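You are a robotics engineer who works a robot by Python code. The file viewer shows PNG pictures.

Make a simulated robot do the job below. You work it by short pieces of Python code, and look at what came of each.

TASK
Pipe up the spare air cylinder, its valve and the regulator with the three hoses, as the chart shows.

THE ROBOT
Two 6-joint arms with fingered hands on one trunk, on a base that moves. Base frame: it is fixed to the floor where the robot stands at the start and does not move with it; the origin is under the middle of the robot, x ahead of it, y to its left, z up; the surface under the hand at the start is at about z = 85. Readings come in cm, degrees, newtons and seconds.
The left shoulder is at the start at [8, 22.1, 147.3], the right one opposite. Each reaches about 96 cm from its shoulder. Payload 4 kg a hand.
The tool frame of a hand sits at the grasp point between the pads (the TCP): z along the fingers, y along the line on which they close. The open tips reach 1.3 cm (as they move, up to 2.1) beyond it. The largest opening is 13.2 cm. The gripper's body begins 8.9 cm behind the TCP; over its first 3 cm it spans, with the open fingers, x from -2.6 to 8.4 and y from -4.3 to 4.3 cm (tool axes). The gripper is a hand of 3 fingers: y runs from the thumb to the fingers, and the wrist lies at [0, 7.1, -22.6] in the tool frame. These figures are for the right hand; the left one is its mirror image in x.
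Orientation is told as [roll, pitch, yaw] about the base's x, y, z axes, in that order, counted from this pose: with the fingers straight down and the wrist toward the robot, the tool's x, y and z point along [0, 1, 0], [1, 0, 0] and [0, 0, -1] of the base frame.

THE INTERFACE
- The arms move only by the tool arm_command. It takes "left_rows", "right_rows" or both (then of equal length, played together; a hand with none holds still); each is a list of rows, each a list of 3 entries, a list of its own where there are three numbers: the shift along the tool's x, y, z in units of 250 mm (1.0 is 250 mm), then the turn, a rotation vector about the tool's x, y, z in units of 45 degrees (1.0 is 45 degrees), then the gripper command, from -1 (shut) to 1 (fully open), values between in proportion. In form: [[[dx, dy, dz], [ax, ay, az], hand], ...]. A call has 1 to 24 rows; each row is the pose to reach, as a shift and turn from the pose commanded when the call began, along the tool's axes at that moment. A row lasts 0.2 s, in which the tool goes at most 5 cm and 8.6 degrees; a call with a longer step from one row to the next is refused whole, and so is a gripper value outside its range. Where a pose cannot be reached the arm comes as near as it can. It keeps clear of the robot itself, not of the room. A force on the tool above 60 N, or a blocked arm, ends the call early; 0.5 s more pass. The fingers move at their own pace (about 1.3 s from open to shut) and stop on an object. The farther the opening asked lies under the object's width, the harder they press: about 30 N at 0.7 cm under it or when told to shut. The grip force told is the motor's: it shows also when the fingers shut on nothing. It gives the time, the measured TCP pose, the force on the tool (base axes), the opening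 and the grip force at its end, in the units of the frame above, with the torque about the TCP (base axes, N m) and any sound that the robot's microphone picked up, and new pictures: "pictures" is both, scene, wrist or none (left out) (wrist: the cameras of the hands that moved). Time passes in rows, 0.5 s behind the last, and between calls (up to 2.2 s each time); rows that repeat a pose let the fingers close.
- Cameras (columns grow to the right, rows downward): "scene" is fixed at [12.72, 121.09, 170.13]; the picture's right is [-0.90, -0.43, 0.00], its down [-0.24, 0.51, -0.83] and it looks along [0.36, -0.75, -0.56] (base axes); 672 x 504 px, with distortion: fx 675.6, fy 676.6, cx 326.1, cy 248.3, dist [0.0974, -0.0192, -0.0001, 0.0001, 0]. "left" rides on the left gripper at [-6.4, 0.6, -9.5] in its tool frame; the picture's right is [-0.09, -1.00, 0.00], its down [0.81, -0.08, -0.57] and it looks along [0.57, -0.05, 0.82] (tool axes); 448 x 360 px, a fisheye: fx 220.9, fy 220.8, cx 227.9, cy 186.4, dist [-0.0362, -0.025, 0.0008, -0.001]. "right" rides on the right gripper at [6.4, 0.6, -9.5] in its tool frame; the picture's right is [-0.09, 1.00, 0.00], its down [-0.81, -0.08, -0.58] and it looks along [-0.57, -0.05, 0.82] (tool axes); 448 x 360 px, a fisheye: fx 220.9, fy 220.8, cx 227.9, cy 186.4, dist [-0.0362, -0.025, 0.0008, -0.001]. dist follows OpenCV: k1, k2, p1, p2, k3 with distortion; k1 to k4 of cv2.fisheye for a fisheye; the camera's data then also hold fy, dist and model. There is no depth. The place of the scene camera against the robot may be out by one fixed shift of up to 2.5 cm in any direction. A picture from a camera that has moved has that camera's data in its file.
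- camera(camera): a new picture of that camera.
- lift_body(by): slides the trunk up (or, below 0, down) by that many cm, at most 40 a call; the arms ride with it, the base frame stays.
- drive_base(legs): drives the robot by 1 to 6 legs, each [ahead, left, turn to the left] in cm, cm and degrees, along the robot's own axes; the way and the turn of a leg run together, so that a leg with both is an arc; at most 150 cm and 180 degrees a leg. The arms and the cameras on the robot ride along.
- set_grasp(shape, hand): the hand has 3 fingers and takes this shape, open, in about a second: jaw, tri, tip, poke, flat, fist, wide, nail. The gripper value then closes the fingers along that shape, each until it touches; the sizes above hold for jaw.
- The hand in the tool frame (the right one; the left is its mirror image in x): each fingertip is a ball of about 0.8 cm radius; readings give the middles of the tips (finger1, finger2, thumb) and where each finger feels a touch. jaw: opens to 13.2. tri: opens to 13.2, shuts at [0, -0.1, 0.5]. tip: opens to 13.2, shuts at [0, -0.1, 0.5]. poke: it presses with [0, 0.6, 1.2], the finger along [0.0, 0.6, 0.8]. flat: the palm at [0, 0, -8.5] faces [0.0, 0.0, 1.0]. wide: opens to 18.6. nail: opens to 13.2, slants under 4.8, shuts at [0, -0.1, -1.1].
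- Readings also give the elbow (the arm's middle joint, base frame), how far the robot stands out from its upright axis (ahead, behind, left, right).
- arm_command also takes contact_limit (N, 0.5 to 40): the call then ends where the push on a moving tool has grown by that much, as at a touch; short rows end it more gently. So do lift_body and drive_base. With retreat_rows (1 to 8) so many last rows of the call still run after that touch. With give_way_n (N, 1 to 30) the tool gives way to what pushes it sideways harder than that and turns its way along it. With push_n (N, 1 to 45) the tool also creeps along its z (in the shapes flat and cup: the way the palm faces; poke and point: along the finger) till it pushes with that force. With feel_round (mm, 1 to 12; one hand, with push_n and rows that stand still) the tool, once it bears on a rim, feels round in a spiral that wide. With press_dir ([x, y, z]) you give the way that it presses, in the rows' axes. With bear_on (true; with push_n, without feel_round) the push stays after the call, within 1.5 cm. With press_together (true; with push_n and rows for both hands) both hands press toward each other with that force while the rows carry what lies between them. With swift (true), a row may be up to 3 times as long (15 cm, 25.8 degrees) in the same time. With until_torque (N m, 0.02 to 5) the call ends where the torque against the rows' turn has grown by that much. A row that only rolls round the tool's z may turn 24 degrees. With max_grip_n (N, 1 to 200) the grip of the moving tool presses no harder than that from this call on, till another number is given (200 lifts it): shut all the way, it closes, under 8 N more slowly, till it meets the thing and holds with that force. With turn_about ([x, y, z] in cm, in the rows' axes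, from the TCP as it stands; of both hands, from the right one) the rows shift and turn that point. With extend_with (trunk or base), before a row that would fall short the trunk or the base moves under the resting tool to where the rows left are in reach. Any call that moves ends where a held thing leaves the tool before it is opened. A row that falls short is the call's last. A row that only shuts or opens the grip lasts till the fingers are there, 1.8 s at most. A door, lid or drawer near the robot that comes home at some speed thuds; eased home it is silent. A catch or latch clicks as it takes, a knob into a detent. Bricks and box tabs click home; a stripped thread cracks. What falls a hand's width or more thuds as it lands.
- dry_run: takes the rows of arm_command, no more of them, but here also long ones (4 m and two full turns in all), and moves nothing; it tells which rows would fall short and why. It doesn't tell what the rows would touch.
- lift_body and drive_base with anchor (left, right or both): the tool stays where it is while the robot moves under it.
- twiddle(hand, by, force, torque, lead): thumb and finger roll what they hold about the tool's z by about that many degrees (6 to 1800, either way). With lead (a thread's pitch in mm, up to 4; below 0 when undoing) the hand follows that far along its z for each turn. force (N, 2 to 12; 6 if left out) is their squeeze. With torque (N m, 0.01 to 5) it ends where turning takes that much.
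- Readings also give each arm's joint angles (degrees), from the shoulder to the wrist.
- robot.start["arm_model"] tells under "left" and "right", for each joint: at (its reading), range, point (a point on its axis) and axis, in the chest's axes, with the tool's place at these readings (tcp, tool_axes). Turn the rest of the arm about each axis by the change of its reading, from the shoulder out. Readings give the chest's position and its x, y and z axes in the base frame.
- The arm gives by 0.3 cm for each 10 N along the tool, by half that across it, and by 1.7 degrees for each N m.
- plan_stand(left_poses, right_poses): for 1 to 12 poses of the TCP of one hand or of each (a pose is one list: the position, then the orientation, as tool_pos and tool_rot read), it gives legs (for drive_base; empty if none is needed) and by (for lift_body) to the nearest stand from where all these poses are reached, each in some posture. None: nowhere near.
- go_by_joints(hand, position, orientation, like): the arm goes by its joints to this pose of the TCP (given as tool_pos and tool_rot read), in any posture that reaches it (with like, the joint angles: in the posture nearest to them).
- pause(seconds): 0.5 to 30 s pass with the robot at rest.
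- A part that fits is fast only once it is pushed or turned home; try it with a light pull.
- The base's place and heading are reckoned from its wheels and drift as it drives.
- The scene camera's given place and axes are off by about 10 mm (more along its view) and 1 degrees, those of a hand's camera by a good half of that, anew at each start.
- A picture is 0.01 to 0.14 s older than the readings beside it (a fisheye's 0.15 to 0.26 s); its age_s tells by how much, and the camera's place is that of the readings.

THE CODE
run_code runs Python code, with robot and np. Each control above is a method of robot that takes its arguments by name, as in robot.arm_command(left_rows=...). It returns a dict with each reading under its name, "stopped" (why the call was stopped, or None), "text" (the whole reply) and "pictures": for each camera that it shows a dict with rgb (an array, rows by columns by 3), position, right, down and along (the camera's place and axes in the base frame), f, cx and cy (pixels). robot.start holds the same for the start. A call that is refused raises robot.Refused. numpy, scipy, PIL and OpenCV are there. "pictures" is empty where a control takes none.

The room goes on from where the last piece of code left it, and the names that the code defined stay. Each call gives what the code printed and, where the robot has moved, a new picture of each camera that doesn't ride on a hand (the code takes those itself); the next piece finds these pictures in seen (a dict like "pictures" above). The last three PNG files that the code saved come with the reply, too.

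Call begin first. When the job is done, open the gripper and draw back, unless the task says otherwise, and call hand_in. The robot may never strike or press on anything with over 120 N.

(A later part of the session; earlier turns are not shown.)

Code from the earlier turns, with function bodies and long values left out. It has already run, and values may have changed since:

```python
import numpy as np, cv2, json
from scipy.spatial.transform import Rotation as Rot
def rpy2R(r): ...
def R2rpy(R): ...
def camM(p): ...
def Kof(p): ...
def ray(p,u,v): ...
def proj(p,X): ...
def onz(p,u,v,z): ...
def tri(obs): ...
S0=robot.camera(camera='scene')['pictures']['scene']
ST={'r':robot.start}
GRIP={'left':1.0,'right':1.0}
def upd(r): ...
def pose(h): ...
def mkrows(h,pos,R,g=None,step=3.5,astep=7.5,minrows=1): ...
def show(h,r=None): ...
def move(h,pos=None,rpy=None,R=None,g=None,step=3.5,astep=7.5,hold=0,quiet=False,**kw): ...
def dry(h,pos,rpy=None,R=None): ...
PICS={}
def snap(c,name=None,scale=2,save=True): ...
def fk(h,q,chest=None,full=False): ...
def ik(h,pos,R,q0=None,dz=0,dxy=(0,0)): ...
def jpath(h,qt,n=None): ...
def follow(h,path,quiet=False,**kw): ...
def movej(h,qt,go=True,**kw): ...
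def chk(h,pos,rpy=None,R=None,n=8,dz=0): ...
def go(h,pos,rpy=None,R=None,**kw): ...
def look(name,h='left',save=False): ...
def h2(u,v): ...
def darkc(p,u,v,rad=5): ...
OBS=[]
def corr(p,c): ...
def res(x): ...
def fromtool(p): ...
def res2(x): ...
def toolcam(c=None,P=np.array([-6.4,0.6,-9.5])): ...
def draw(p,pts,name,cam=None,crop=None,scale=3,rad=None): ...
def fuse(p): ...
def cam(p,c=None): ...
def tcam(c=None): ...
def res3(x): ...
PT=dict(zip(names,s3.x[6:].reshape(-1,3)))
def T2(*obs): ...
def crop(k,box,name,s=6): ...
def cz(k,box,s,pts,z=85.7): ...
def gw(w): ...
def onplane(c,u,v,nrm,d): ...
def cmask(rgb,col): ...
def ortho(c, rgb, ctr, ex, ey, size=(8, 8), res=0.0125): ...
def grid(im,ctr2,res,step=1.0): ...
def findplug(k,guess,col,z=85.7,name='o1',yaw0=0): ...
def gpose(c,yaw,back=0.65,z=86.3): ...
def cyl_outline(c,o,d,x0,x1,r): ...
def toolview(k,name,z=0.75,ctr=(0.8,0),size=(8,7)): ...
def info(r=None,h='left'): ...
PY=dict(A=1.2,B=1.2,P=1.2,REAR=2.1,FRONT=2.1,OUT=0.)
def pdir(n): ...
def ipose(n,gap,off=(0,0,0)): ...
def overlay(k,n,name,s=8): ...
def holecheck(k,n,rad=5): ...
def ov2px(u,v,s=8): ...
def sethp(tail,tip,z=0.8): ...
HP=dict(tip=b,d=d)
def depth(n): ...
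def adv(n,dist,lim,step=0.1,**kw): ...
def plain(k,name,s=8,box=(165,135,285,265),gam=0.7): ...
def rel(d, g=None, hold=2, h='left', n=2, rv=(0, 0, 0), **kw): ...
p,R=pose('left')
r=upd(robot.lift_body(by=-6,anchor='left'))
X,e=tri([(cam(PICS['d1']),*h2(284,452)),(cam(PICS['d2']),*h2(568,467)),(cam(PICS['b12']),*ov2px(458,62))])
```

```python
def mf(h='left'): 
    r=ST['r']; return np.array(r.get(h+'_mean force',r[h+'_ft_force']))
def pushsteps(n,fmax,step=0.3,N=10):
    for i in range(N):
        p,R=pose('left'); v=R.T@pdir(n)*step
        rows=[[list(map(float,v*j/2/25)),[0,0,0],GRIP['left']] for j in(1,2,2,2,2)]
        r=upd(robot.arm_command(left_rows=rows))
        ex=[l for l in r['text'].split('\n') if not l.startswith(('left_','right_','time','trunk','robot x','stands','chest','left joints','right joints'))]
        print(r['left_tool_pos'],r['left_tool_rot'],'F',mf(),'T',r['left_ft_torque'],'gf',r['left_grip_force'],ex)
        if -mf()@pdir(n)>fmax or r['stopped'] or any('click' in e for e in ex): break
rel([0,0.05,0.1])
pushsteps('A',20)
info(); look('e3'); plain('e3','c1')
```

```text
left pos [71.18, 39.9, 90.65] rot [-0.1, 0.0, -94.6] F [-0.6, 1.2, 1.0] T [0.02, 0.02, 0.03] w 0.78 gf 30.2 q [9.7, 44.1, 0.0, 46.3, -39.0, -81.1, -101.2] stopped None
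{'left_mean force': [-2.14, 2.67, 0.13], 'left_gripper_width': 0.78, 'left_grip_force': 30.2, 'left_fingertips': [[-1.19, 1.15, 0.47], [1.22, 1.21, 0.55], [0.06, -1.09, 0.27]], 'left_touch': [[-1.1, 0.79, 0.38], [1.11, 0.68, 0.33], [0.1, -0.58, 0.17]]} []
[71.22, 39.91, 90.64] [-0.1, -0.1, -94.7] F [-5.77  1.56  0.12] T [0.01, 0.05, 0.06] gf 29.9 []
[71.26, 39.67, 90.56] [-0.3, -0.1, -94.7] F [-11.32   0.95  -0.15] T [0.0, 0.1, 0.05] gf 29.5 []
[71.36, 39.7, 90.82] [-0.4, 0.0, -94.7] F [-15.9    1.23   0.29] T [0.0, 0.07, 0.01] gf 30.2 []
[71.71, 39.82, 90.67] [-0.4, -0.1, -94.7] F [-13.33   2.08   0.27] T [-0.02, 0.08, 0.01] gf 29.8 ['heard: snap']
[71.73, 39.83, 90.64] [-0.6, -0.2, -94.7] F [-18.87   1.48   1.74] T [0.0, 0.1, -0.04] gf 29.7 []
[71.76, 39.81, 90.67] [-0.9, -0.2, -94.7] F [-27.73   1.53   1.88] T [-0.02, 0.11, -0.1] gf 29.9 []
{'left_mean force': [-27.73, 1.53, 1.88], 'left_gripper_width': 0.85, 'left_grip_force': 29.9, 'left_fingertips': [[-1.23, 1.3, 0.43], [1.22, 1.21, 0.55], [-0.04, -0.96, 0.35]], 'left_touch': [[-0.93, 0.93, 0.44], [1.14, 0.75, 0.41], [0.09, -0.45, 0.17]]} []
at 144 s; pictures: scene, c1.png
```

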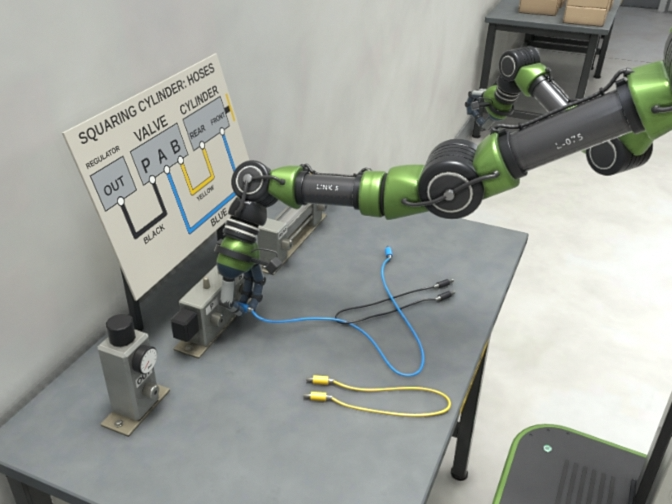

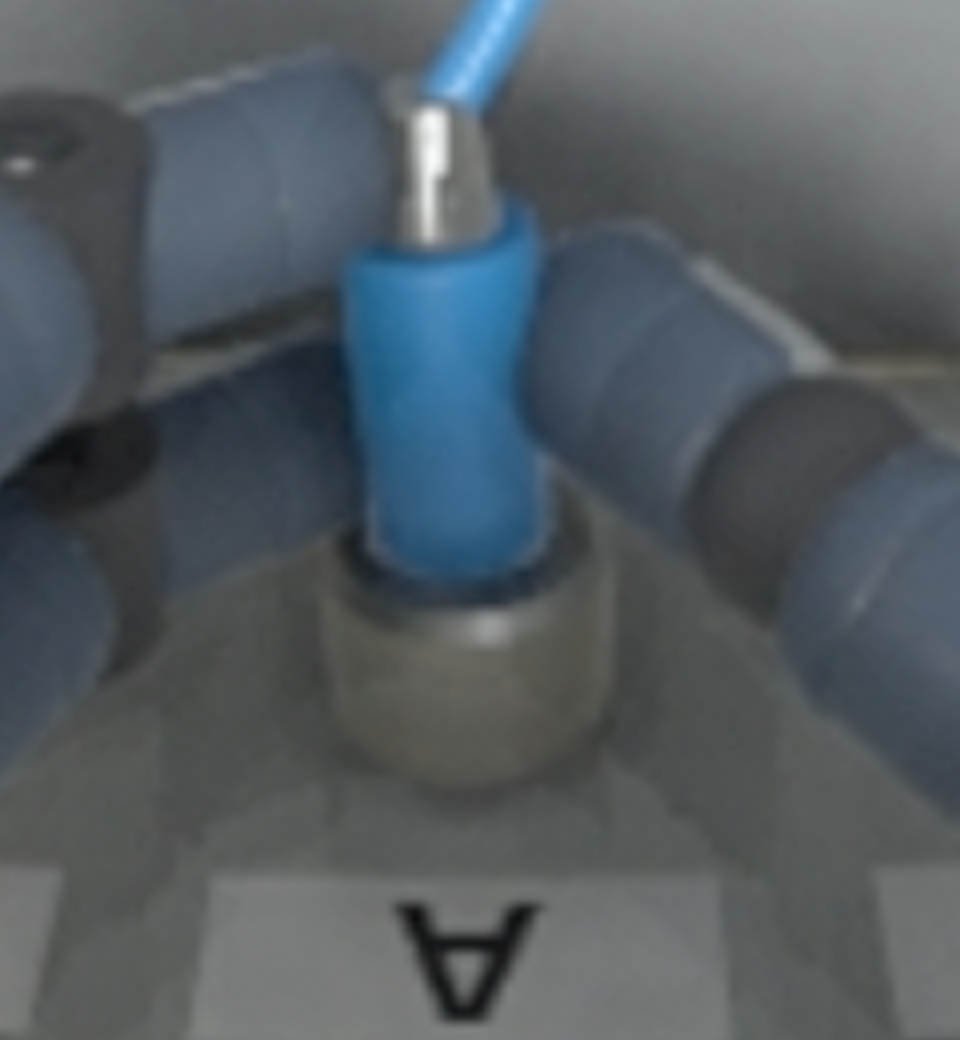

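```python
def pulltest(n,f=5):
    F=-mf()@pdir(n)
    if F>3: rel(-pdir(n)*F*0.048,hold=3,n=4)
    for i in range(8):
        if mf()@pdir(n)>f: break
        r=rel(-pdir(n)*0.15,hold=3)
    return mf()@pdir(n)
print('pull',pulltest('A'))
look('e4'); plain('e4','c1')
```

```text
left pos [71.7, 39.89, 90.75] rot [0.2, 0.0, -94.7] F [3.0, 4.1, 0.3] T [0.06, 0.06, 0.07] w 0.83 gf 30.5 q [9.7, 45.4, 0.0, 44.2, -39.2, -80.2, -100.6] stopped None
{'left_mean force': [0.88, 3.79, 0.33], 'left_gripper_width': 0.83, 'left_grip_force': 30.5, 'left_fingertips': [[-1.21, 1.19, 0.51], [1.22, 1.21, 0.55], [-0.04, -0.96, 0.35]], 'left_touch': [[-1.13, 0.78, 0.4], [1.03, 0.7, 0.45], [0.13, -0.51, 0.22]]} []
left pos [71.69, 39.9, 90.76] rot [0.3, 0.0, -94.7] F [4.9, 2.8, 0.2] T [0.03, 0.04, 0.03] w 0.83 gf 30.4 q [9.7, 45.2, 0.0, 44.5, -39.1, -80.2, -100.6] stopped None
{'left_mean force': [4.16, 3.24, 0.07], 'left_gripper_width': 0.83, 'left_grip_force': 30.4, 'left_fingertips': [[-1.21, 1.19, 0.51], [1.22, 1.21, 0.55], [-0.04, -0.96, 0.35]], 'left_touch': [[-1.1, 0.85, 0.35], [1.06, 0.92, 0.42], [0.01, -0.49, 0.18]]} []
left pos [71.66, 39.87, 90.78] rot [0.4, -0.1, -94.5] F [9.2, 5.0, 0.4] T [0.01, 0.05, 0.09] w 0.83 gf 30.4 q [9.7, 44.7, 0.0, 45.6, -39.1, -80.6, -100.8] stopped None
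{'left_mean force': [9.49, 3.81, -0.28], 'left_gripper_width': 0.83, 'left_grip_force': 30.4, 'left_fingertips': [[-1.21, 1.19, 0.51], [1.22, 1.21, 0.55], [-0.04, -0.96, 0.35]], 'left_touch': [[-1.06, 0.77, 0.46], [1.11, 0.74, 0.38], [0.16, -0.47, 0.24]]} []
pull 9.567709305931874
at 151 s; pictures: scene, c1.png
```

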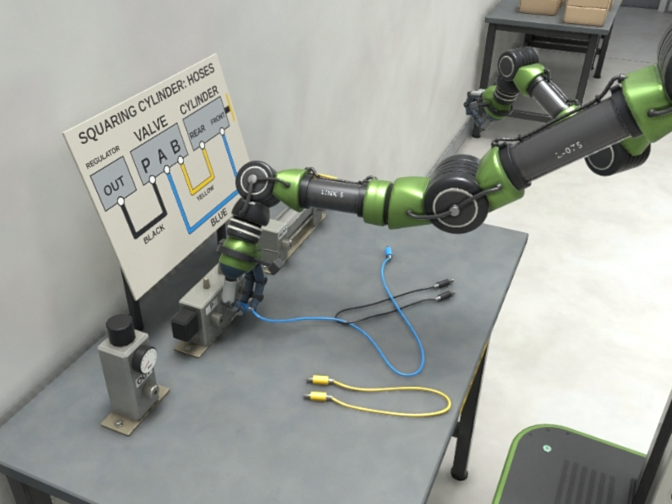

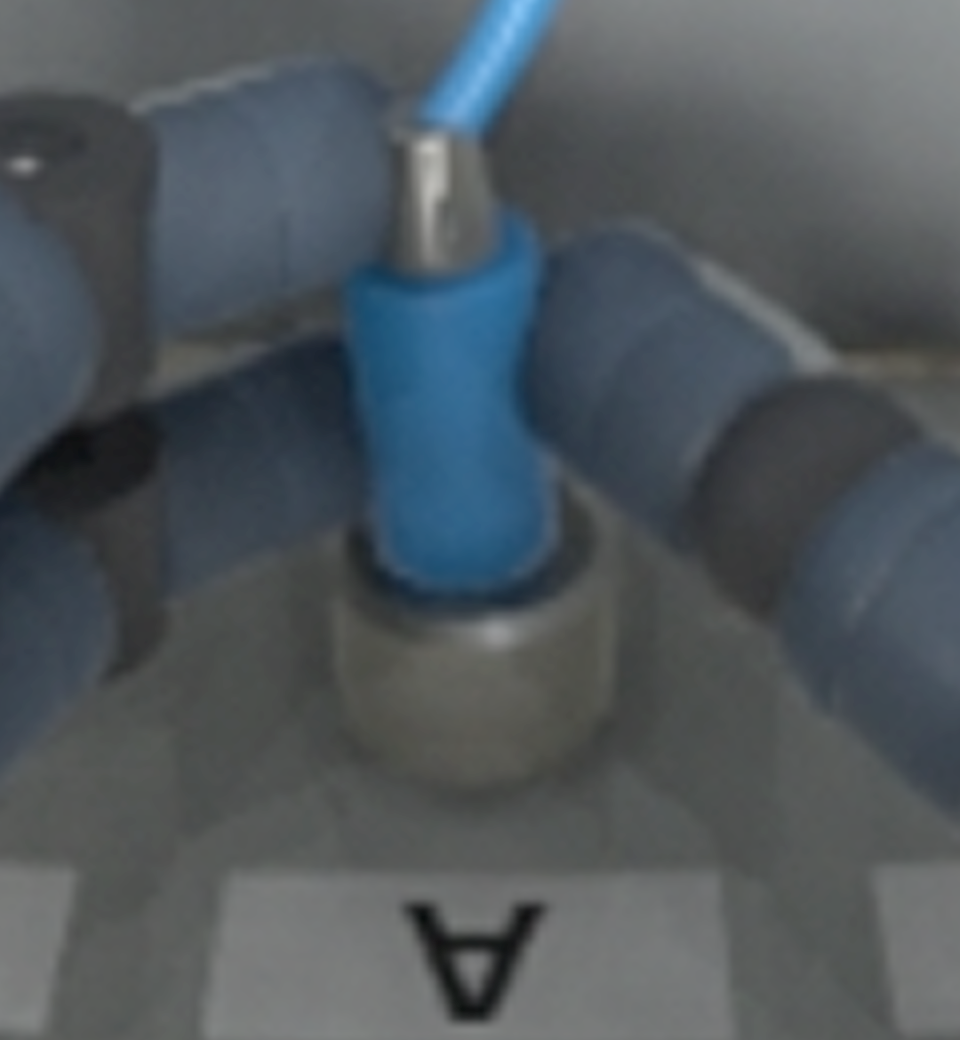

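```python
def release(n):
    F=mf()@pdir(n)
    if abs(F)>2: rel(pdir(n)*F*0.035,hold=1)
    rel([0,0,0],g=gw(3.0),hold=2)
    p,R=pose('left'); move('left',p+[-0.4,0,3],step=1,quiet=True); move('left',p+[-4,0,4],step=1.5)
release('A')
look('e5',save=True)
c,yaw=np.array([55.3,2.7]),-66
P_,R_=gpose(c,yaw,z=90)
go('left',[60,20,94],[0,0,-130]); go('left',P_,R=R_,g=gw(5)); look('f1',save=True)
def cmask(rgb,col):
    h=cv2.cvtColor(rgb,cv2.COLOR_RGB2HSV).astype(int)
    if col=='blue': return (h[...,0]>92)&(h[...,0]<114)&(h[...,1]>130)&(h[...,2]>80)|((h[...,0]>92)&(h[...,0]<112)&(h[...,1]>75)&(h[...,2]>150))
    if col=='yellow': return (h[...,0]>15)&(h[...,0]<36)&(h[...,1]>70)&(h[...,2]>90)
    if col=='black': return (h[...,2]<75)
c,yaw=findplug('f1',c,'blue',yaw0=-65,name='o2')
```

```text
left pos [71.68, 39.89, 90.76] rot [0.2, 0.0, -94.6] F [1.7, 4.1, 0.0] T [0.0, 0.04, 0.09] w 0.83 gf 30.2 q [9.7, 45.6, 0.0, 43.8, -39.1, -80.1, -100.4] stopped None
{'left_gripper_width': 0.83, 'left_grip_force': 30.2, 'left_fingertips': [[-1.21, 1.19, 0.51], [1.22, 1.21, 0.55], [-0.04, -0.96, 0.35]], 'left_touch': [[-1.11, 0.83, 0.43], [1.14, 0.68, 0.41], [0.09, -0.54, 0.13]]} []
left pos [71.52, 39.68, 90.71] rot [0.2, -0.1, -94.7] F [-0.9, -0.4, 0.1] T [-0.01, 0.02, 0.0] w 3.12 gf 0.0 q [9.6, 45.4, 0.0, 44.2, -39.1, -80.2, -100.6] stopped None
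{'left_mean force': [0.24, 0.89, -0.45], 'left_gripper_width': 3.12, 'left_grip_force': 0.0, 'left_fingertips': [[-1.17, 2.34, 0.48], [1.19, 2.37, 0.52], [0.04, -2.43, 0.44]]} []
left pos [67.49, 39.64, 94.8] rot [0.3, -0.1, -94.8] F [0.7, 0.0, -1.2] T [0.01, 0.0, 0.0] w 3.12 gf 0.0 q [10.2, 36.2, 0.0, 67.2, -38.3, -90.7, -109.8] stopped None
chk [60, 20, 94] None q [  -9.   18.    0.   95.  -33.  -89. -128.] err 0.00 margin 24
left pos [59.9, 19.94, 93.95] rot [-0.2, 0.0, -129.9] F [0.9, 0.1, 0.6] T [0.02, -0.06, 0.0] w 3.12 gf 0.0 q [-9.0, 17.5, 0.0, 95.7, -33.4, -90.0, -128.1] stopped None
chk [54.99  3.27 90.  ] None q [ -28.   13.    0.   94.  -31.  -82. -131.] err 0.00 margin 26
left pos [55.04, 3.17, 90.07] rot [0.1, -0.1, -155.9] F [-0.1, -0.4, -0.5] T [-0.02, 0.02, 0.01] w 5.01 gf 0.0 q [-28.1, 12.9, 0.0, 95.4, -30.7, -82.2, -130.8] stopped None
plug [57.02  3.39] -61.8 size 2.89 1.41
at 165 s; pictures: scene, e5.png, f1.png, o2.png
```

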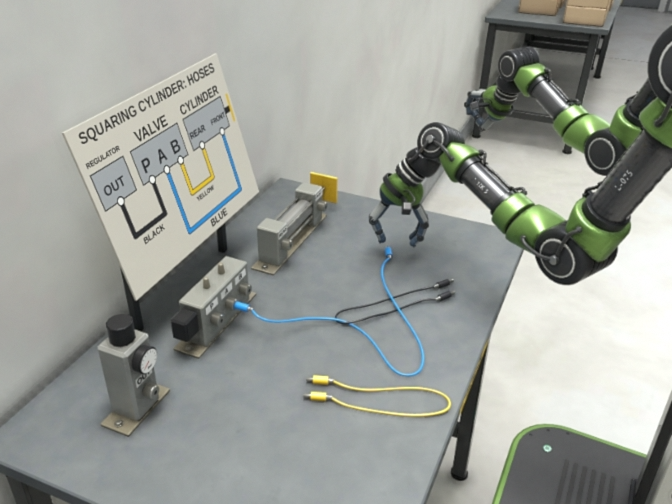

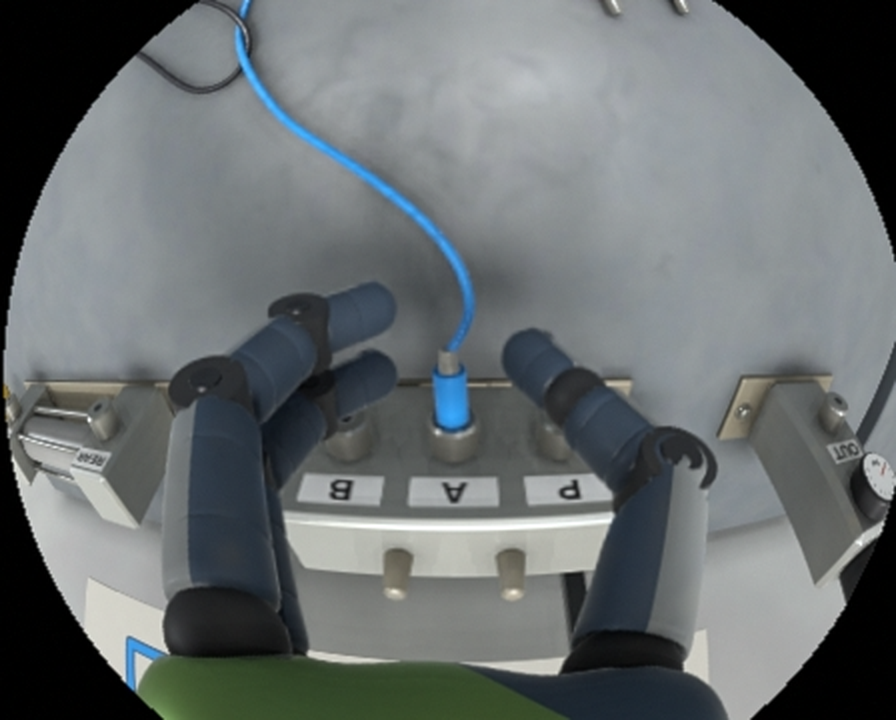

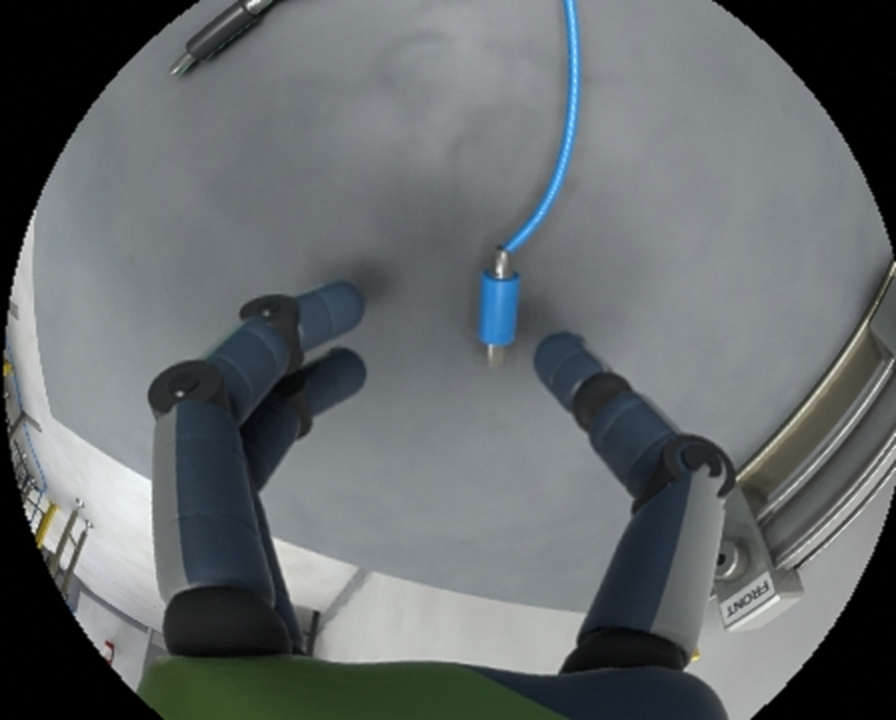

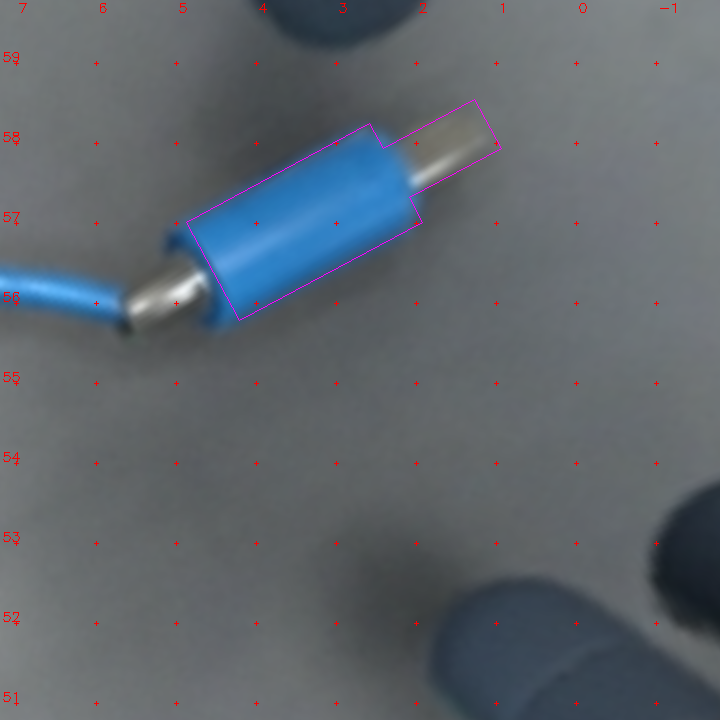

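```python
def rollR(n,roll,skew=-6):
    return Rot.from_rotvec(pdir(n)*np.radians(roll)).as_matrix()@rpy2R([0,0,-90+PY[n]+skew])
for n in ['FRONT','REAR','OUT']:
  for dz in [0,-6]:
    for roll in [-30,-20,-10,0,10,20]:
        R=rollR(n,roll); out=[]
        for back in(1.3,7):
            q,e,m=ik('left',PT[n]-pdir(n)*back+[0,0,.3],R,q0=[0,40,0,50,-40,-80,-90],dz=dz); out.append((q.round(0).tolist(),round(e,1),round(m)))
        print(n,dz,roll,out)
print('leg',onz(S0,460,477,0),'base',onz(S0,520,438,22),onz(S0,497,497,22),onz(S0,520,438,30))
```

```text
FRONT 0 -30 [([-15.0, 62.0, 0.0, 12.0, -11.0, -73.0, -74.0], np.float64(0.3), 10), ([-17.0, 41.0, 0.0, 53.0, -10.0, -93.0, -77.0], np.float64(0.0), 22)]
FRONT 0 -20 [([-18.0, 62.0, 0.0, 12.0, -20.0, -77.0, -69.0], np.float64(1.0), 10), ([-20.0, 44.0, 0.0, 48.0, -20.0, -96.0, -74.0], np.float64(0.0), 19)]
FRONT 0 -10 [([-22.0, 62.0, 0.0, 12.0, -29.0, -81.0, -65.0], np.float64(2.0), 10), ([-24.0, 49.0, 0.0, 38.0, -29.0, -97.0, -71.0], np.float64(0.0), 18)]
FRONT 0 0 [([-24.0, 62.0, 0.0, 12.0, -37.0, -84.0, -62.0], np.float64(3.2), 10), ([-27.0, 61.0, 0.0, 12.0, -36.0, -91.0, -62.0], np.float64(0.1), 10)]
FRONT 0 10 [([-27.0, 62.0, 0.0, 12.0, -44.0, -87.0, -60.0], np.float64(4.7), 10), ([-29.0, 61.0, 0.0, 12.0, -43.0, -94.0, -60.0], np.float64(1.7), 10)]
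FRONT 0 20 [([-29.0, 61.0, 0.0, 12.0, -51.0, -90.0, -59.0], np.float64(6.2), 10), ([-32.0, 60.0, 0.0, 12.0, -50.0, -98.0, -59.0], np.float64(3.4), 10)]
FRONT -6 -30 [([-15.0, 55.0, 0.0, 37.0, -10.0, -91.0, -78.0], np.float64(0.0), 24), ([-17.0, 41.0, 0.0, 62.0, -11.0, -103.0, -78.0], np.float64(0.0), 12)]
FRONT -6 -20 [([-18.0, 60.0, 0.0, 26.0, -20.0, -90.0, -74.0], np.float64(0.0), 24), ([-20.0, 44.0, 0.0, 58.0, -20.0, -105.0, -78.0], np.float64(0.0), 10)]
FRONT -6 -10 [([-22.0, 67.0, 0.0, 12.0, -29.0, -87.0, -68.0], np.float64(0.6), 10), ([-24.0, 48.0, 0.0, 50.0, -30.0, -106.0, -76.0], np.float64(0.0), 9)]
FRONT -6 0 [([-25.0, 67.0, 0.0, 12.0, -37.0, -91.0, -66.0], np.float64(1.9), 10), ([-27.0, 53.0, 0.0, 39.0, -38.0, -106.0, -73.0], np.float64(0.0), 9)]
FRONT -6 10 [([-27.0, 66.0, 0.0, 12.0, -44.0, -93.0, -64.0], np.float64(3.3), 10), ([-30.0, 65.0, 0.0, 12.0, -44.0, -101.0, -64.0], np.float64(0.3), 10)]
FRONT -6 20 [([-29.0, 65.0, 0.0, 12.0, -52.0, -96.0, -63.0], np.float64(4.8), 10), ([-32.0, 64.0, 0.0, 12.0, -51.0, -103.0, -63.0], np.float64(1.9), 10)]
REAR 0 -30 [([0.0, 47.0, 0.0, 42.0, -10.0, -85.0, -93.0], np.float64(0.0), 30), ([0.0, 34.0, 0.0, 65.0, -10.0, -95.0, -94.0], np.float64(0.0), 20)]
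REAR 0 -20 [([-3.0, 47.0, 0.0, 42.0, -20.0, -87.0, -89.0], np.float64(0.0), 28), ([-4.0, 34.0, 0.0, 65.0, -20.0, -97.0, -92.0], np.float64(0.0), 18)]
REAR 0 -10 [([-7.0, 49.0, 0.0, 38.0, -30.0, -88.0, -86.0], np.float64(0.0), 27), ([-8.0, 35.0, 0.0, 63.0, -30.0, -98.0, -90.0], np.float64(0.0), 17)]
REAR 0 0 [([-10.0, 53.0, 0.0, 30.0, -40.0, -88.0, -80.0], np.float64(0.0), 27), ([-11.0, 37.0, 0.0, 59.0, -40.0, -99.0, -88.0], np.float64(0.0), 16)]
REAR 0 10 [([-13.0, 60.0, 0.0, 12.0, -49.0, -86.0, -71.0], np.float64(0.4), 10), ([-15.0, 39.0, 0.0, 52.0, -49.0, -100.0, -85.0], np.float64(0.0), 15)]
REAR 0 20 [([-16.0, 59.0, 0.0, 12.0, -57.0, -89.0, -68.0], np.float64(1.6), 10), ([-18.0, 43.0, 0.0, 42.0, -58.0, -101.0, -80.0], np.float64(0.0), 14)]
REAR -6 -30 [([0.0, 46.0, 0.0, 53.0, -10.0, -96.0, -95.0], np.float64(0.0), 19), ([0.0, 35.0, 0.0, 73.0, -10.0, -104.0, -96.0], np.float64(0.0), 11)]
REAR -6 -20 [([-3.0, 47.0, 0.0, 53.0, -20.0, -97.0, -93.0], np.float64(0.0), 18), ([-4.0, 36.0, 0.0, 73.0, -21.0, -106.0, -96.0], np.float64(0.0), 9)]
REAR -6 -10 [([-7.0, 48.0, 0.0, 50.0, -30.0, -98.0, -91.0], np.float64(0.0), 17), ([-8.0, 37.0, 0.0, 71.0, -31.0, -106.0, -95.0], np.float64(0.0), 9)]
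REAR -6 0 [([-10.0, 50.0, 0.0, 45.0, -40.0, -98.0, -88.0], np.float64(0.0), 17), ([-11.0, 38.0, 0.0, 67.0, -42.0, -106.0, -94.0], np.float64(0.0), 9)]
REAR -6 10 [([-13.0, 53.0, 0.0, 36.0, -49.0, -98.0, -84.0], np.float64(0.0), 17), ([-15.0, 39.0, 0.0, 62.0, -51.0, -106.0, -93.0], np.float64(0.0), 9)]
REAR -6 20 [([-16.0, 63.0, 0.0, 12.0, -57.0, -94.0, -73.0], np.float64(0.1), 10), ([-18.0, 41.0, 0.0, 55.0, -60.0, -107.0, -90.0], np.float64(0.0), 8)]
OUT 0 -30 [([37.0, 63.0, 0.0, 12.0, -10.0, -51.0, -123.0], np.float64(7.9), 10), ([40.0, 63.0, 0.0, 12.0, -8.0, -56.0, -129.0], np.float64(5.0), 10)]
OUT 0 -20 [([35.0, 63.0, 0.0, 12.0, -19.0, -49.0, -118.0], np.float64(6.4), 10), ([37.0, 63.0, 0.0, 12.0, -17.0, -54.0, -124.0], np.float64(3.4), 10)]
OUT 0 -10 [([32.0, 62.0, 0.0, 12.0, -30.0, -48.0, -112.0], np.float64(5.1), 10), ([35.0, 62.0, 0.0, 12.0, -27.0, -52.0, -117.0], np.float64(1.9), 10)]
OUT 0 0 [([30.0, 62.0, 0.0, 12.0, -42.0, -48.0, -104.0], np.float64(4.0), 10), ([32.0, 61.0, 0.0, 12.0, -40.0, -52.0, -109.0], np.float64(0.8), 10)]
OUT 0 10 [([27.0, 60.0, 0.0, 12.0, -55.0, -49.0, -95.0], np.float64(3.3), 10), ([29.0, 57.0, 0.0, 17.0, -51.0, -54.0, -102.0], np.float64(0.0), 15)]
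OUT 0 20 [([25.0, 59.0, 0.0, 12.0, -67.0, -50.0, -86.0], np.float64(3.0), 10), ([26.0, 51.0, 0.0, 27.0, -62.0, -57.0, -97.0], np.float64(0.0), 25)]
OUT -6 -30 [([37.0, 68.0, 0.0, 12.0, -8.0, -58.0, -126.0], np.float64(6.6), 10), ([40.0, 67.0, 0.0, 12.0, -7.0, -63.0, -131.0], np.float64(3.7), 10)]
OUT -6 -20 [([35.0, 68.0, 0.0, 12.0, -17.0, -56.0, -121.0], np.float64(5.1), 10), ([37.0, 67.0, 0.0, 12.0, -15.0, -61.0, -126.0], np.float64(2.0), 10)]
OUT -6 -10 [([32.0, 67.0, 0.0, 12.0, -27.0, -55.0, -116.0], np.float64(3.7), 10), ([35.0, 67.0, 0.0, 12.0, -25.0, -59.0, -121.0], np.float64(0.5), 10)]
OUT -6 0 [([30.0, 66.0, 0.0, 12.0, -39.0, -54.0, -109.0], np.float64(2.5), 10), ([32.0, 57.0, 0.0, 31.0, -34.0, -65.0, -120.0], np.float64(0.0), 29)]
OUT -6 10 [([27.0, 65.0, 0.0, 12.0, -51.0, -54.0, -101.0], np.float64(1.7), 10), ([29.0, 50.0, 0.0, 41.0, -44.0, -66.0, -116.0], np.float64(0.0), 39)]
OUT -6 20 [([24.0, 63.0, 0.0, 12.0, -64.0, -56.0, -92.0], np.float64(1.3), 10), ([26.0, 46.0, 0.0, 46.0, -55.0, -65.0, -111.0], np.float64(0.0), 44)]
leg [ 33.51 -13.66   0.  ] base [ 19.74 -15.78  22.  ] [20.94  5.35 22.  ] [19.36 -8.39 30.  ]
at 165 s; pictures: none, as the robot has not moved
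```

```python
p,R=pose('left'); move('left',p+[-2,6,3])
r=upd(robot.drive_base(legs=[[3,-12,0]])); print(r['robot x, y, heading'],r['stopped']); show('left')
go('left',[64,5,91],[0,0,-105],g=1); look('g1',save=True)
go('left',[65,-5,91],[0,0,-85]); look('g2',save=True)
def retri(n,keys,rad=5):
    ob=[]
    for k in keys:
        c=cam(PICS[k]); uv=proj(c,PT[n])[0]; u,v=darkc(PICS[k],*uv,rad); print(k,uv,np.round([u,v],2)); ob.append((c,u,v))
    X,e=tri(ob); print(n,X,'was',PT[n],np.round(e,2)); return X
X=retri('FRONT',['g1','g2'],7)
```

```text
left pos [52.95, 9.25, 93.06] rot [-0.1, 0.0, -156.2] F [0.9, 0.4, 0.6] T [-0.01, 0.0, -0.01] w 5.01 gf 0.1 q [-22.2, 7.7, 0.0, 107.4, -27.7, -85.4, -139.2] stopped None
[3.04, -11.75, -0.1] None
left pos [56.2, -2.63, 92.91] rot [0.0, 0.0, -156.3] F [0.8, 0.7, 0.0] T [0.02, 0.02, 0.0] w 5.01 gf 0.1 q [-22.1, 7.7, 0.0, 107.3, -27.6, -85.2, -139.3] stopped None
chk [64, 5, 91] None q [ -13.   24.    0.   81.  -41. -100. -101.] err 0.00 margin 15
left pos [63.93, 5.04, 91.02] rot [-0.1, -0.2, -104.9] F [-0.2, -0.6, 0.1] T [0.0, 0.0, 0.02] w 13.1 gf 0.1 q [-13.0, 23.0, 0.0, 82.7, -40.6, -100.7, -101.6] stopped None
chk [65, -5, 91] None q [ -22.   35.    0.   63.  -38. -113.  -74.] err 0.00 margin 2
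left pos [64.94, -5.05, 91.02] rot [0.3, 0.5, -85.1] F [0.2, -0.4, 0.1] T [0.0, 0.01, -0.02] w 13.09 gf 0.1 q [-22.4, 34.0, 0.0, 64.8, -39.2, -113.9, -74.1] stopped None
g1 [184.97 275.32] [185.21 275.17]
g2 [252.31 269.92] [252.95 268.97]
FRONT [74.66 -0.73 90.44] was [74.73 -0.77 90.46] [0.04 0.04]
at 176 s; pictures: scene, g1.png, g2.png
```

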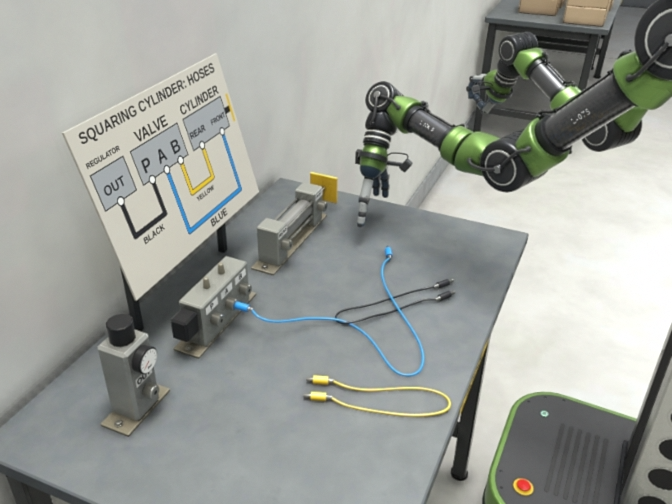

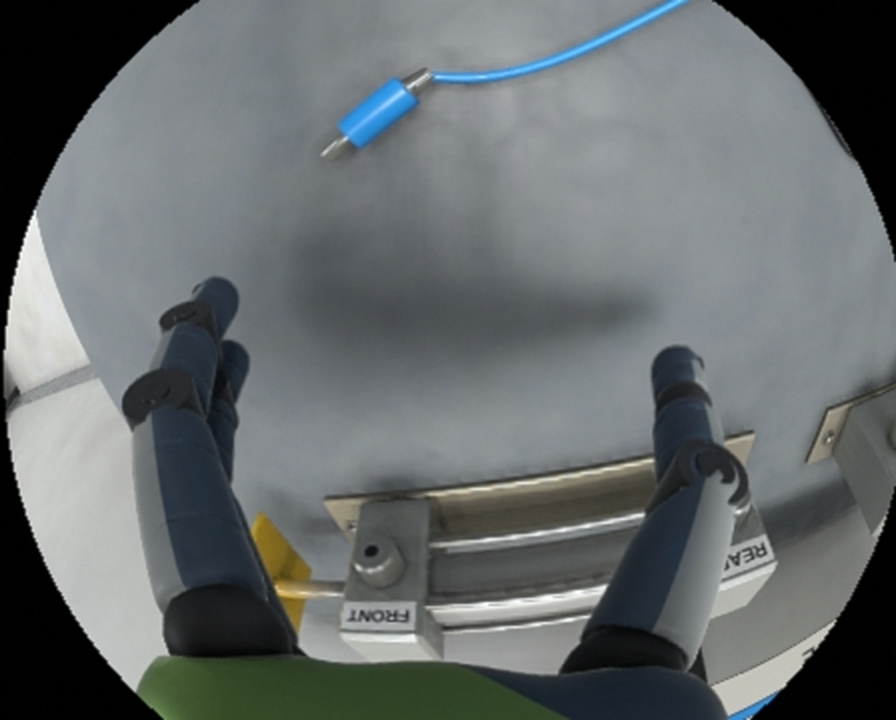

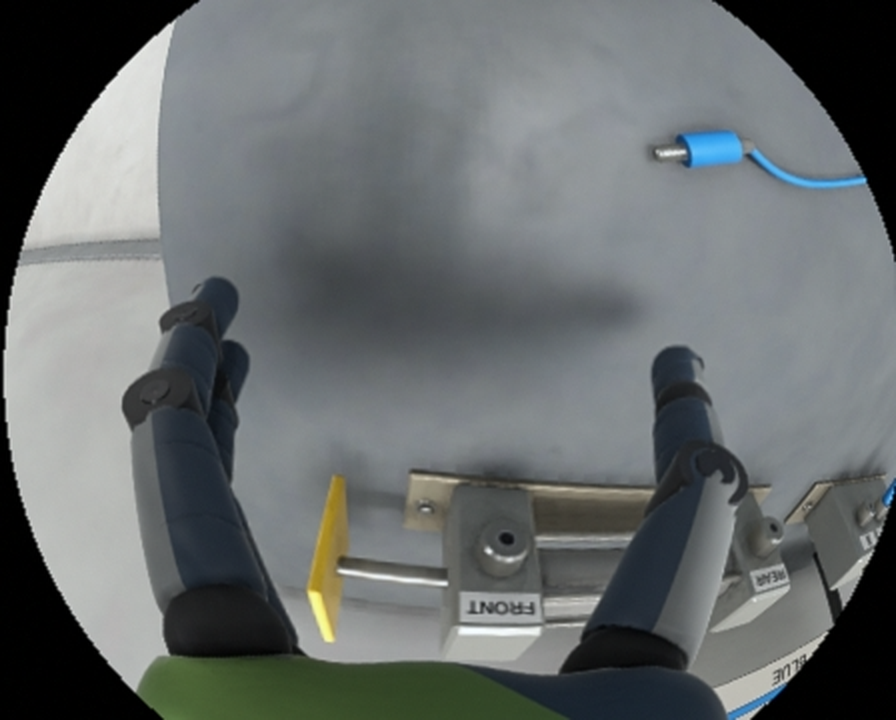

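```python
PT['FRONT']=(PT['FRONT']+X)/2
print('plate',T2(('g1',260,513),('g2',338,476)),T2(('g1',262,620),('g2',314,590)))
c,yaw=findplug('g1',(56.9,3.6),'blue',yaw0=-65,name='o1')
def descend(c,yaw,back=0.7,w=2.6):
    P_,R_=gpose(c,yaw,back=back,z=87.6)
    move('left',g=gw(w),hold=2,quiet=True)
    move('left',P_,R=R_,step=1.5)
    P_,R_=gpose(c,yaw,back=back,z=85.9)
    r=move('left',P_,R=R_,step=0.15,contact_limit=3); info()
P_,R_=gpose(c,yaw,z=90); go('left',[62,0,91],[0,0,-115],g=gw(4)); go('left',P_,R=R_)
descend(c,yaw)
look('g3'); toolview('g3','v0')
```

```text
plate (array([75.78, -9.03, 87.11]), [0.04315850661208123, 0.04315850661209558]) (array([79.54, -9.54, 92.57]), [0.4370731909310468, 0.43707319093103525])
plug [56.92  3.62] -62.0 size 2.79 1.43
chk [62, 0, 91] None q [ -19.   21.    0.   85.  -40.  -99. -105.] err 0.00 margin 3
left pos [62.01, -0.04, 90.95] rot [-0.1, 0.1, -114.7] F [0.4, 1.5, 0.0] T [-0.03, 0.0, -0.03] w 4.97 gf 12.0 q [-19.0, 20.4, 0.0, 86.3, -40.5, -99.1, -105.1] stopped None
chk [56.57  4.17 90.  ] None q [ -13.    5.    0.  105.  -25.  -79. -141.] err 0.00 margin 19
left pos [56.55, 4.11, 89.98] rot [0.1, 0.1, -152.0] F [0.1, 0.9, -0.7] T [-0.01, 0.01, -0.02] w 4.02 gf 0.1 q [-13.1, 4.4, 0.0, 106.2, -25.5, -79.2, -141.0] stopped None
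left pos [56.58, 4.35, 87.52] rot [0.1, -0.4, -152.3] F [0.6, -0.2, 0.6] T [-0.05, 0.02, -0.03] w 2.43 gf 0.0 q [-12.7, 3.7, 0.0, 103.0, -25.2, -75.8, -140.1] stopped None
left pos [56.72, 4.21, 86.42] rot [0.0, -0.1, -152.2] F [0.2, 0.6, 0.3] T [0.03, 0.01, 0.04] w 2.58 gf 0.0 q [-13.1, 3.6, 0.0, 101.2, -26.0, -74.1, -138.6] stopped stopped in row 11 (left hand): the force on the tool changed by as much as was asked; the commanded pose now lies on the row's line, as far along as the tool got
{'left_gripper_width': 2.58, 'left_grip_force': 0.0, 'left_fingertips': [[-1.18, 2.12, 0.52], [1.16, 1.99, 0.5], [-0.01, -2.16, 0.42]]} ["stopped in row 11 (left hand): the force on the tool changed by as much as was asked; the commanded pose now lies on the row's line, as far along as the tool got"]
at 188 s; pictures: scene, o1.png, v0.png
```

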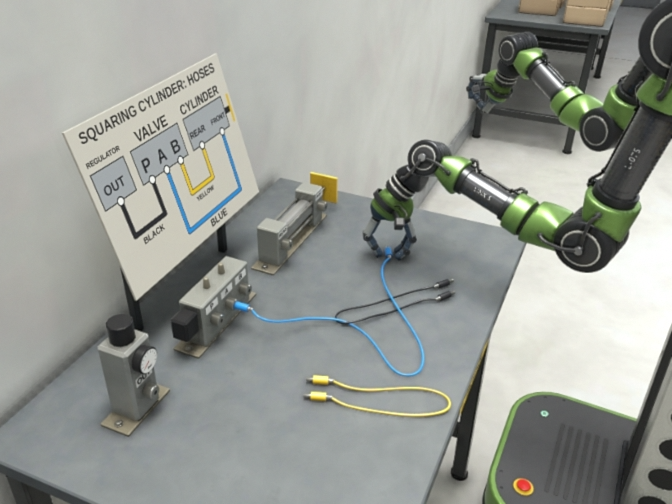

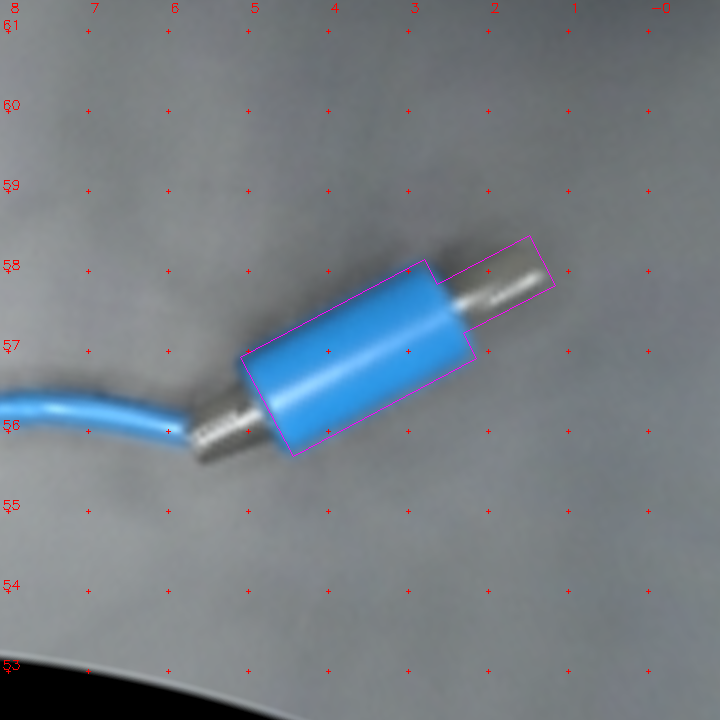

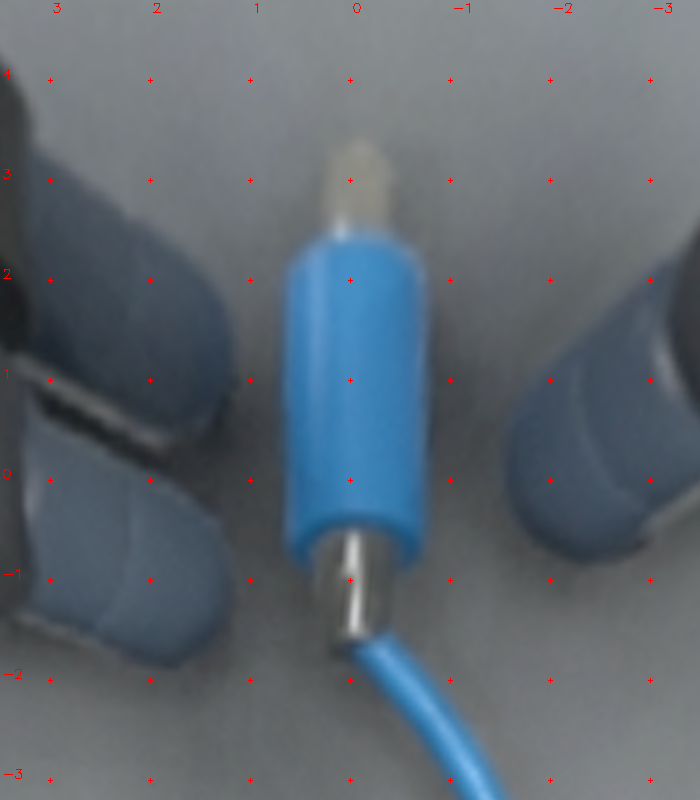

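```python
p,R=pose('left')
rel(R@[0.3,0,0]+[0,0,-0.05],hold=1)
rel([0,0,0],g=-1,hold=5,max_grip_n=12)
look('g4'); plain('g4','c1')
p,R=pose('left')
move('left',p+[0,0,2],step=0.5); move('left',p+[0,0,5],step=1); info()
look('g5'); plain('g5','c2')
```

```text
left pos [56.82, 3.85, 86.41] rot [0.0, -0.1, -152.2] F [-0.8, 0.9, 1.1] T [0.03, 0.02, 0.02] w 2.73 gf 0.0 q [-13.4, 3.8, 0.0, 100.8, -26.2, -74.1, -138.3] stopped None
{'left_gripper_width': 2.73, 'left_grip_force': 0.0, 'left_fingertips': [[-1.18, 2.12, 0.52], [1.16, 1.99, 0.5], [0.0, -2.21, 0.45]], 'left_touch': [[-1.09, 1.99, 1.38], [1.02, 2.01, 1.37], None]} []
left pos [56.83, 3.85, 86.41] rot [0.0, -0.1, -152.2] F [0.7, 0.2, 0.8] T [-0.02, 0.0, -0.01] w 1.08 gf 8.0 q [-13.4, 3.8, 0.0, 100.8, -26.2, -74.1, -138.3] stopped None
{'left_mean force': [-0.22, -0.12, 1.61], 'left_gripper_width': 1.08, 'left_grip_force': 8.0, 'left_fingertips': [[-1.16, 1.08, 0.55], [1.26, 1.11, 0.54], [0.07, -1.37, 0.26]], 'left_touch': [[-0.88, 0.69, 0.64], [1.17, 0.6, 0.55], [0.02, -0.68, 0.63]]} []
left pos [56.62, 3.84, 88.32] rot [0.0, 0.0, -152.2] F [0.1, 0.4, 0.0] T [0.02, -0.04, 0.0] w 1.08 gf 7.9 q [-13.5, 4.2, 0.0, 103.6, -25.9, -76.9, -139.6] stopped None
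left pos [56.79, 4.0, 91.59] rot [0.0, 0.0, -152.2] F [0.1, 0.0, 0.2] T [0.0, -0.01, 0.01] w 1.08 gf 8.3 q [-13.3, 5.6, 0.0, 107.4, -25.4, -81.5, -142.0] stopped None
{'left_gripper_width': 1.08, 'left_grip_force': 8.3, 'left_fingertips': [[-1.16, 1.08, 0.55], [1.14, 1.15, 0.59], [0.07, -1.37, 0.26]], 'left_touch': [[-0.89, 0.63, 0.63], [1.12, 0.6, 0.76], [0.02, -0.7, 0.57]]} []
at 199 s; pictures: scene, c1.png, c2.png
```

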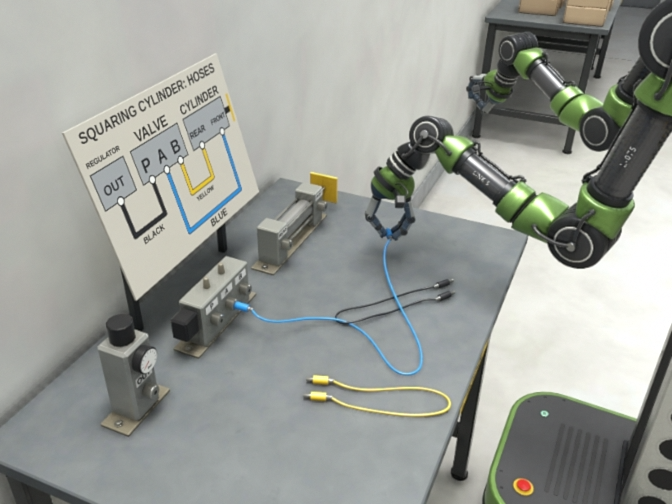

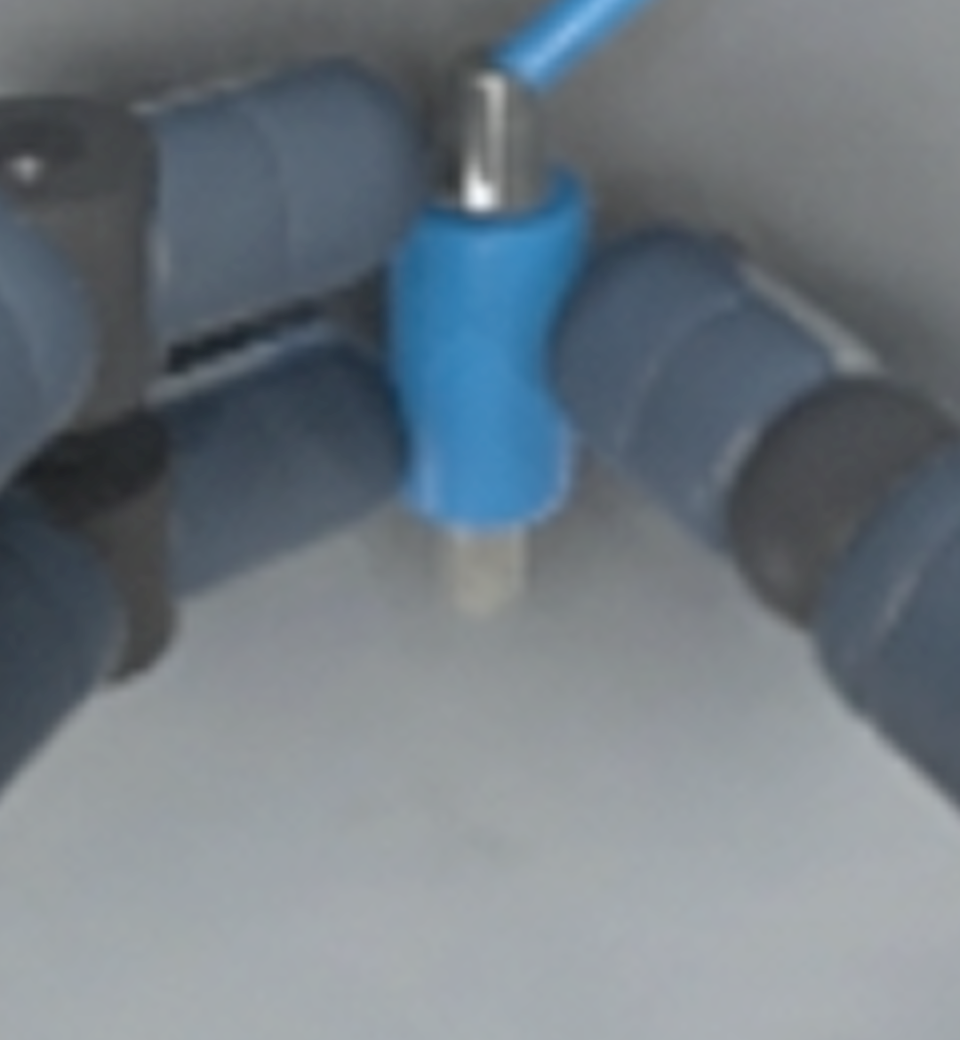

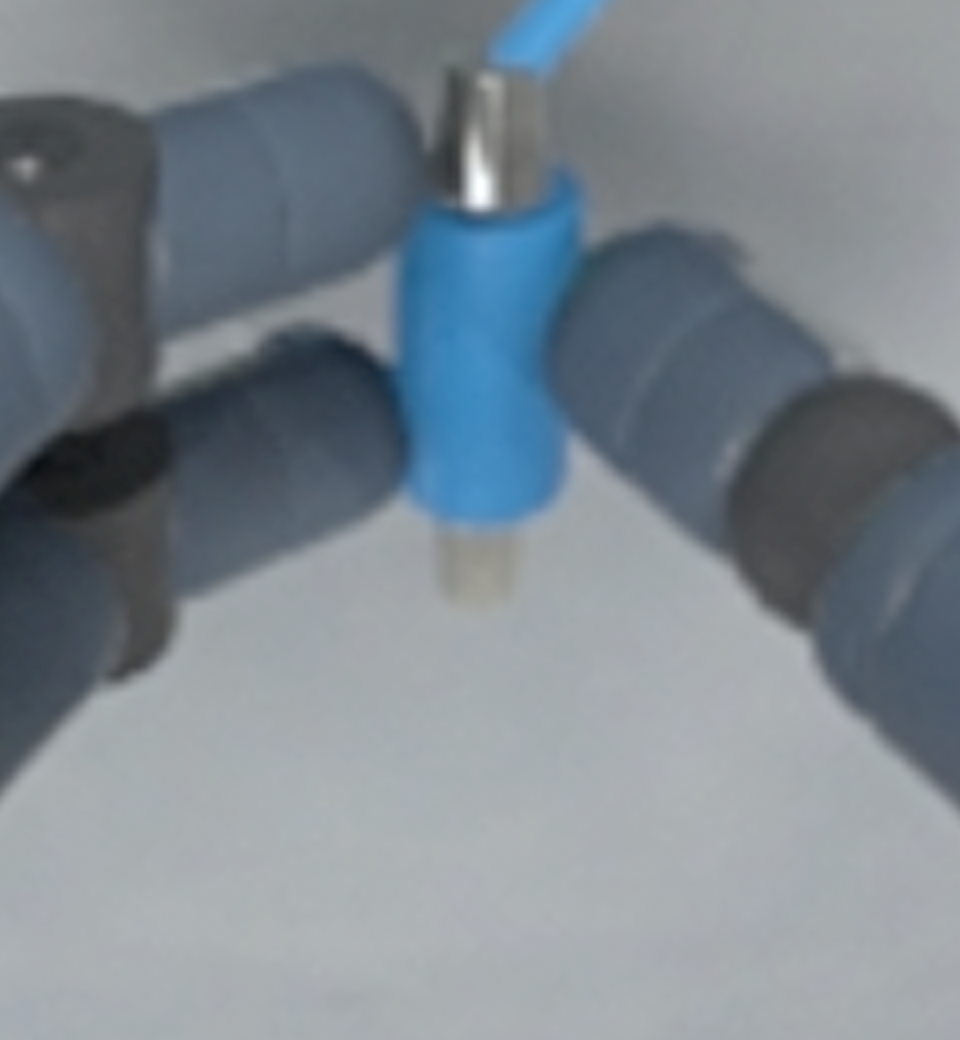

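```python
def sethp2(tail,tip,z=0.75):
    global HP
    a,b,d=sethp(tail,tip,z); HP=dict(tip=b,d=d)
sethp2((495,70),(476,607))
P_,R_=ipose('FRONT',1.5)
go('left',P_+[-3,0,0.3],R=R_,step=2,astep=5)
go('left',P_,R=R_,step=1)
look('g6',save=True); overlay('g6','FRONT','v1'); holecheck('g6','FRONT'); info()
```

```text
tail [-1.88 -0.08  0.75] tip [ 3.06 -0.36  0.75] len 4.94 skew -3.2
chk [67.13 -1.1  91.5 ] None q [ -18.   35.    0.   63.  -40. -107.  -82.] err 0.00 margin 8
left pos [67.32, -1.03, 91.45] rot [0.0, 0.2, -90.9] F [-0.5, 0.6, 0.4] T [0.02, 0.04, -0.02] w 1.07 gf 8.9 q [-18.0, 34.5, 0.0, 64.6, -40.3, -107.9, -82.6] stopped None
chk [70.13 -1.1  91.2 ] None q [ -17.   41.    0.   53.  -39. -103.  -80.] err 0.00 margin 8
left pos [70.15, -1.12, 91.27] rot [-0.1, 0.3, -90.9] F [0.0, 0.1, -0.3] T [-0.01, -0.01, -0.01] w 1.07 gf 8.6 q [-17.3, 40.0, 0.0, 54.6, -39.6, -104.0, -80.2] stopped None
hole px [224.9 226. ] pred [223.7 225.3] hole [74.69 -0.67 90.52] gap 1.53 hole - axis [-0.   0.1 -0. ] dir [ 1.    0.04 -0.  ]
{'left_mean force': [-0.24, 0.21, -0.18], 'left_gripper_width': 1.07, 'left_grip_force': 8.3, 'left_fingertips': [[-1.16, 1.08, 0.55], [1.25, 1.09, 0.45], [0.02, -1.39, 0.42]], 'left_touch': [[-0.86, 0.71, 0.64], [1.07, 0.55, 0.69], [0.16, -0.66, 0.59]]} []
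at 207 s; pictures: scene, g6.png, v1.png
```

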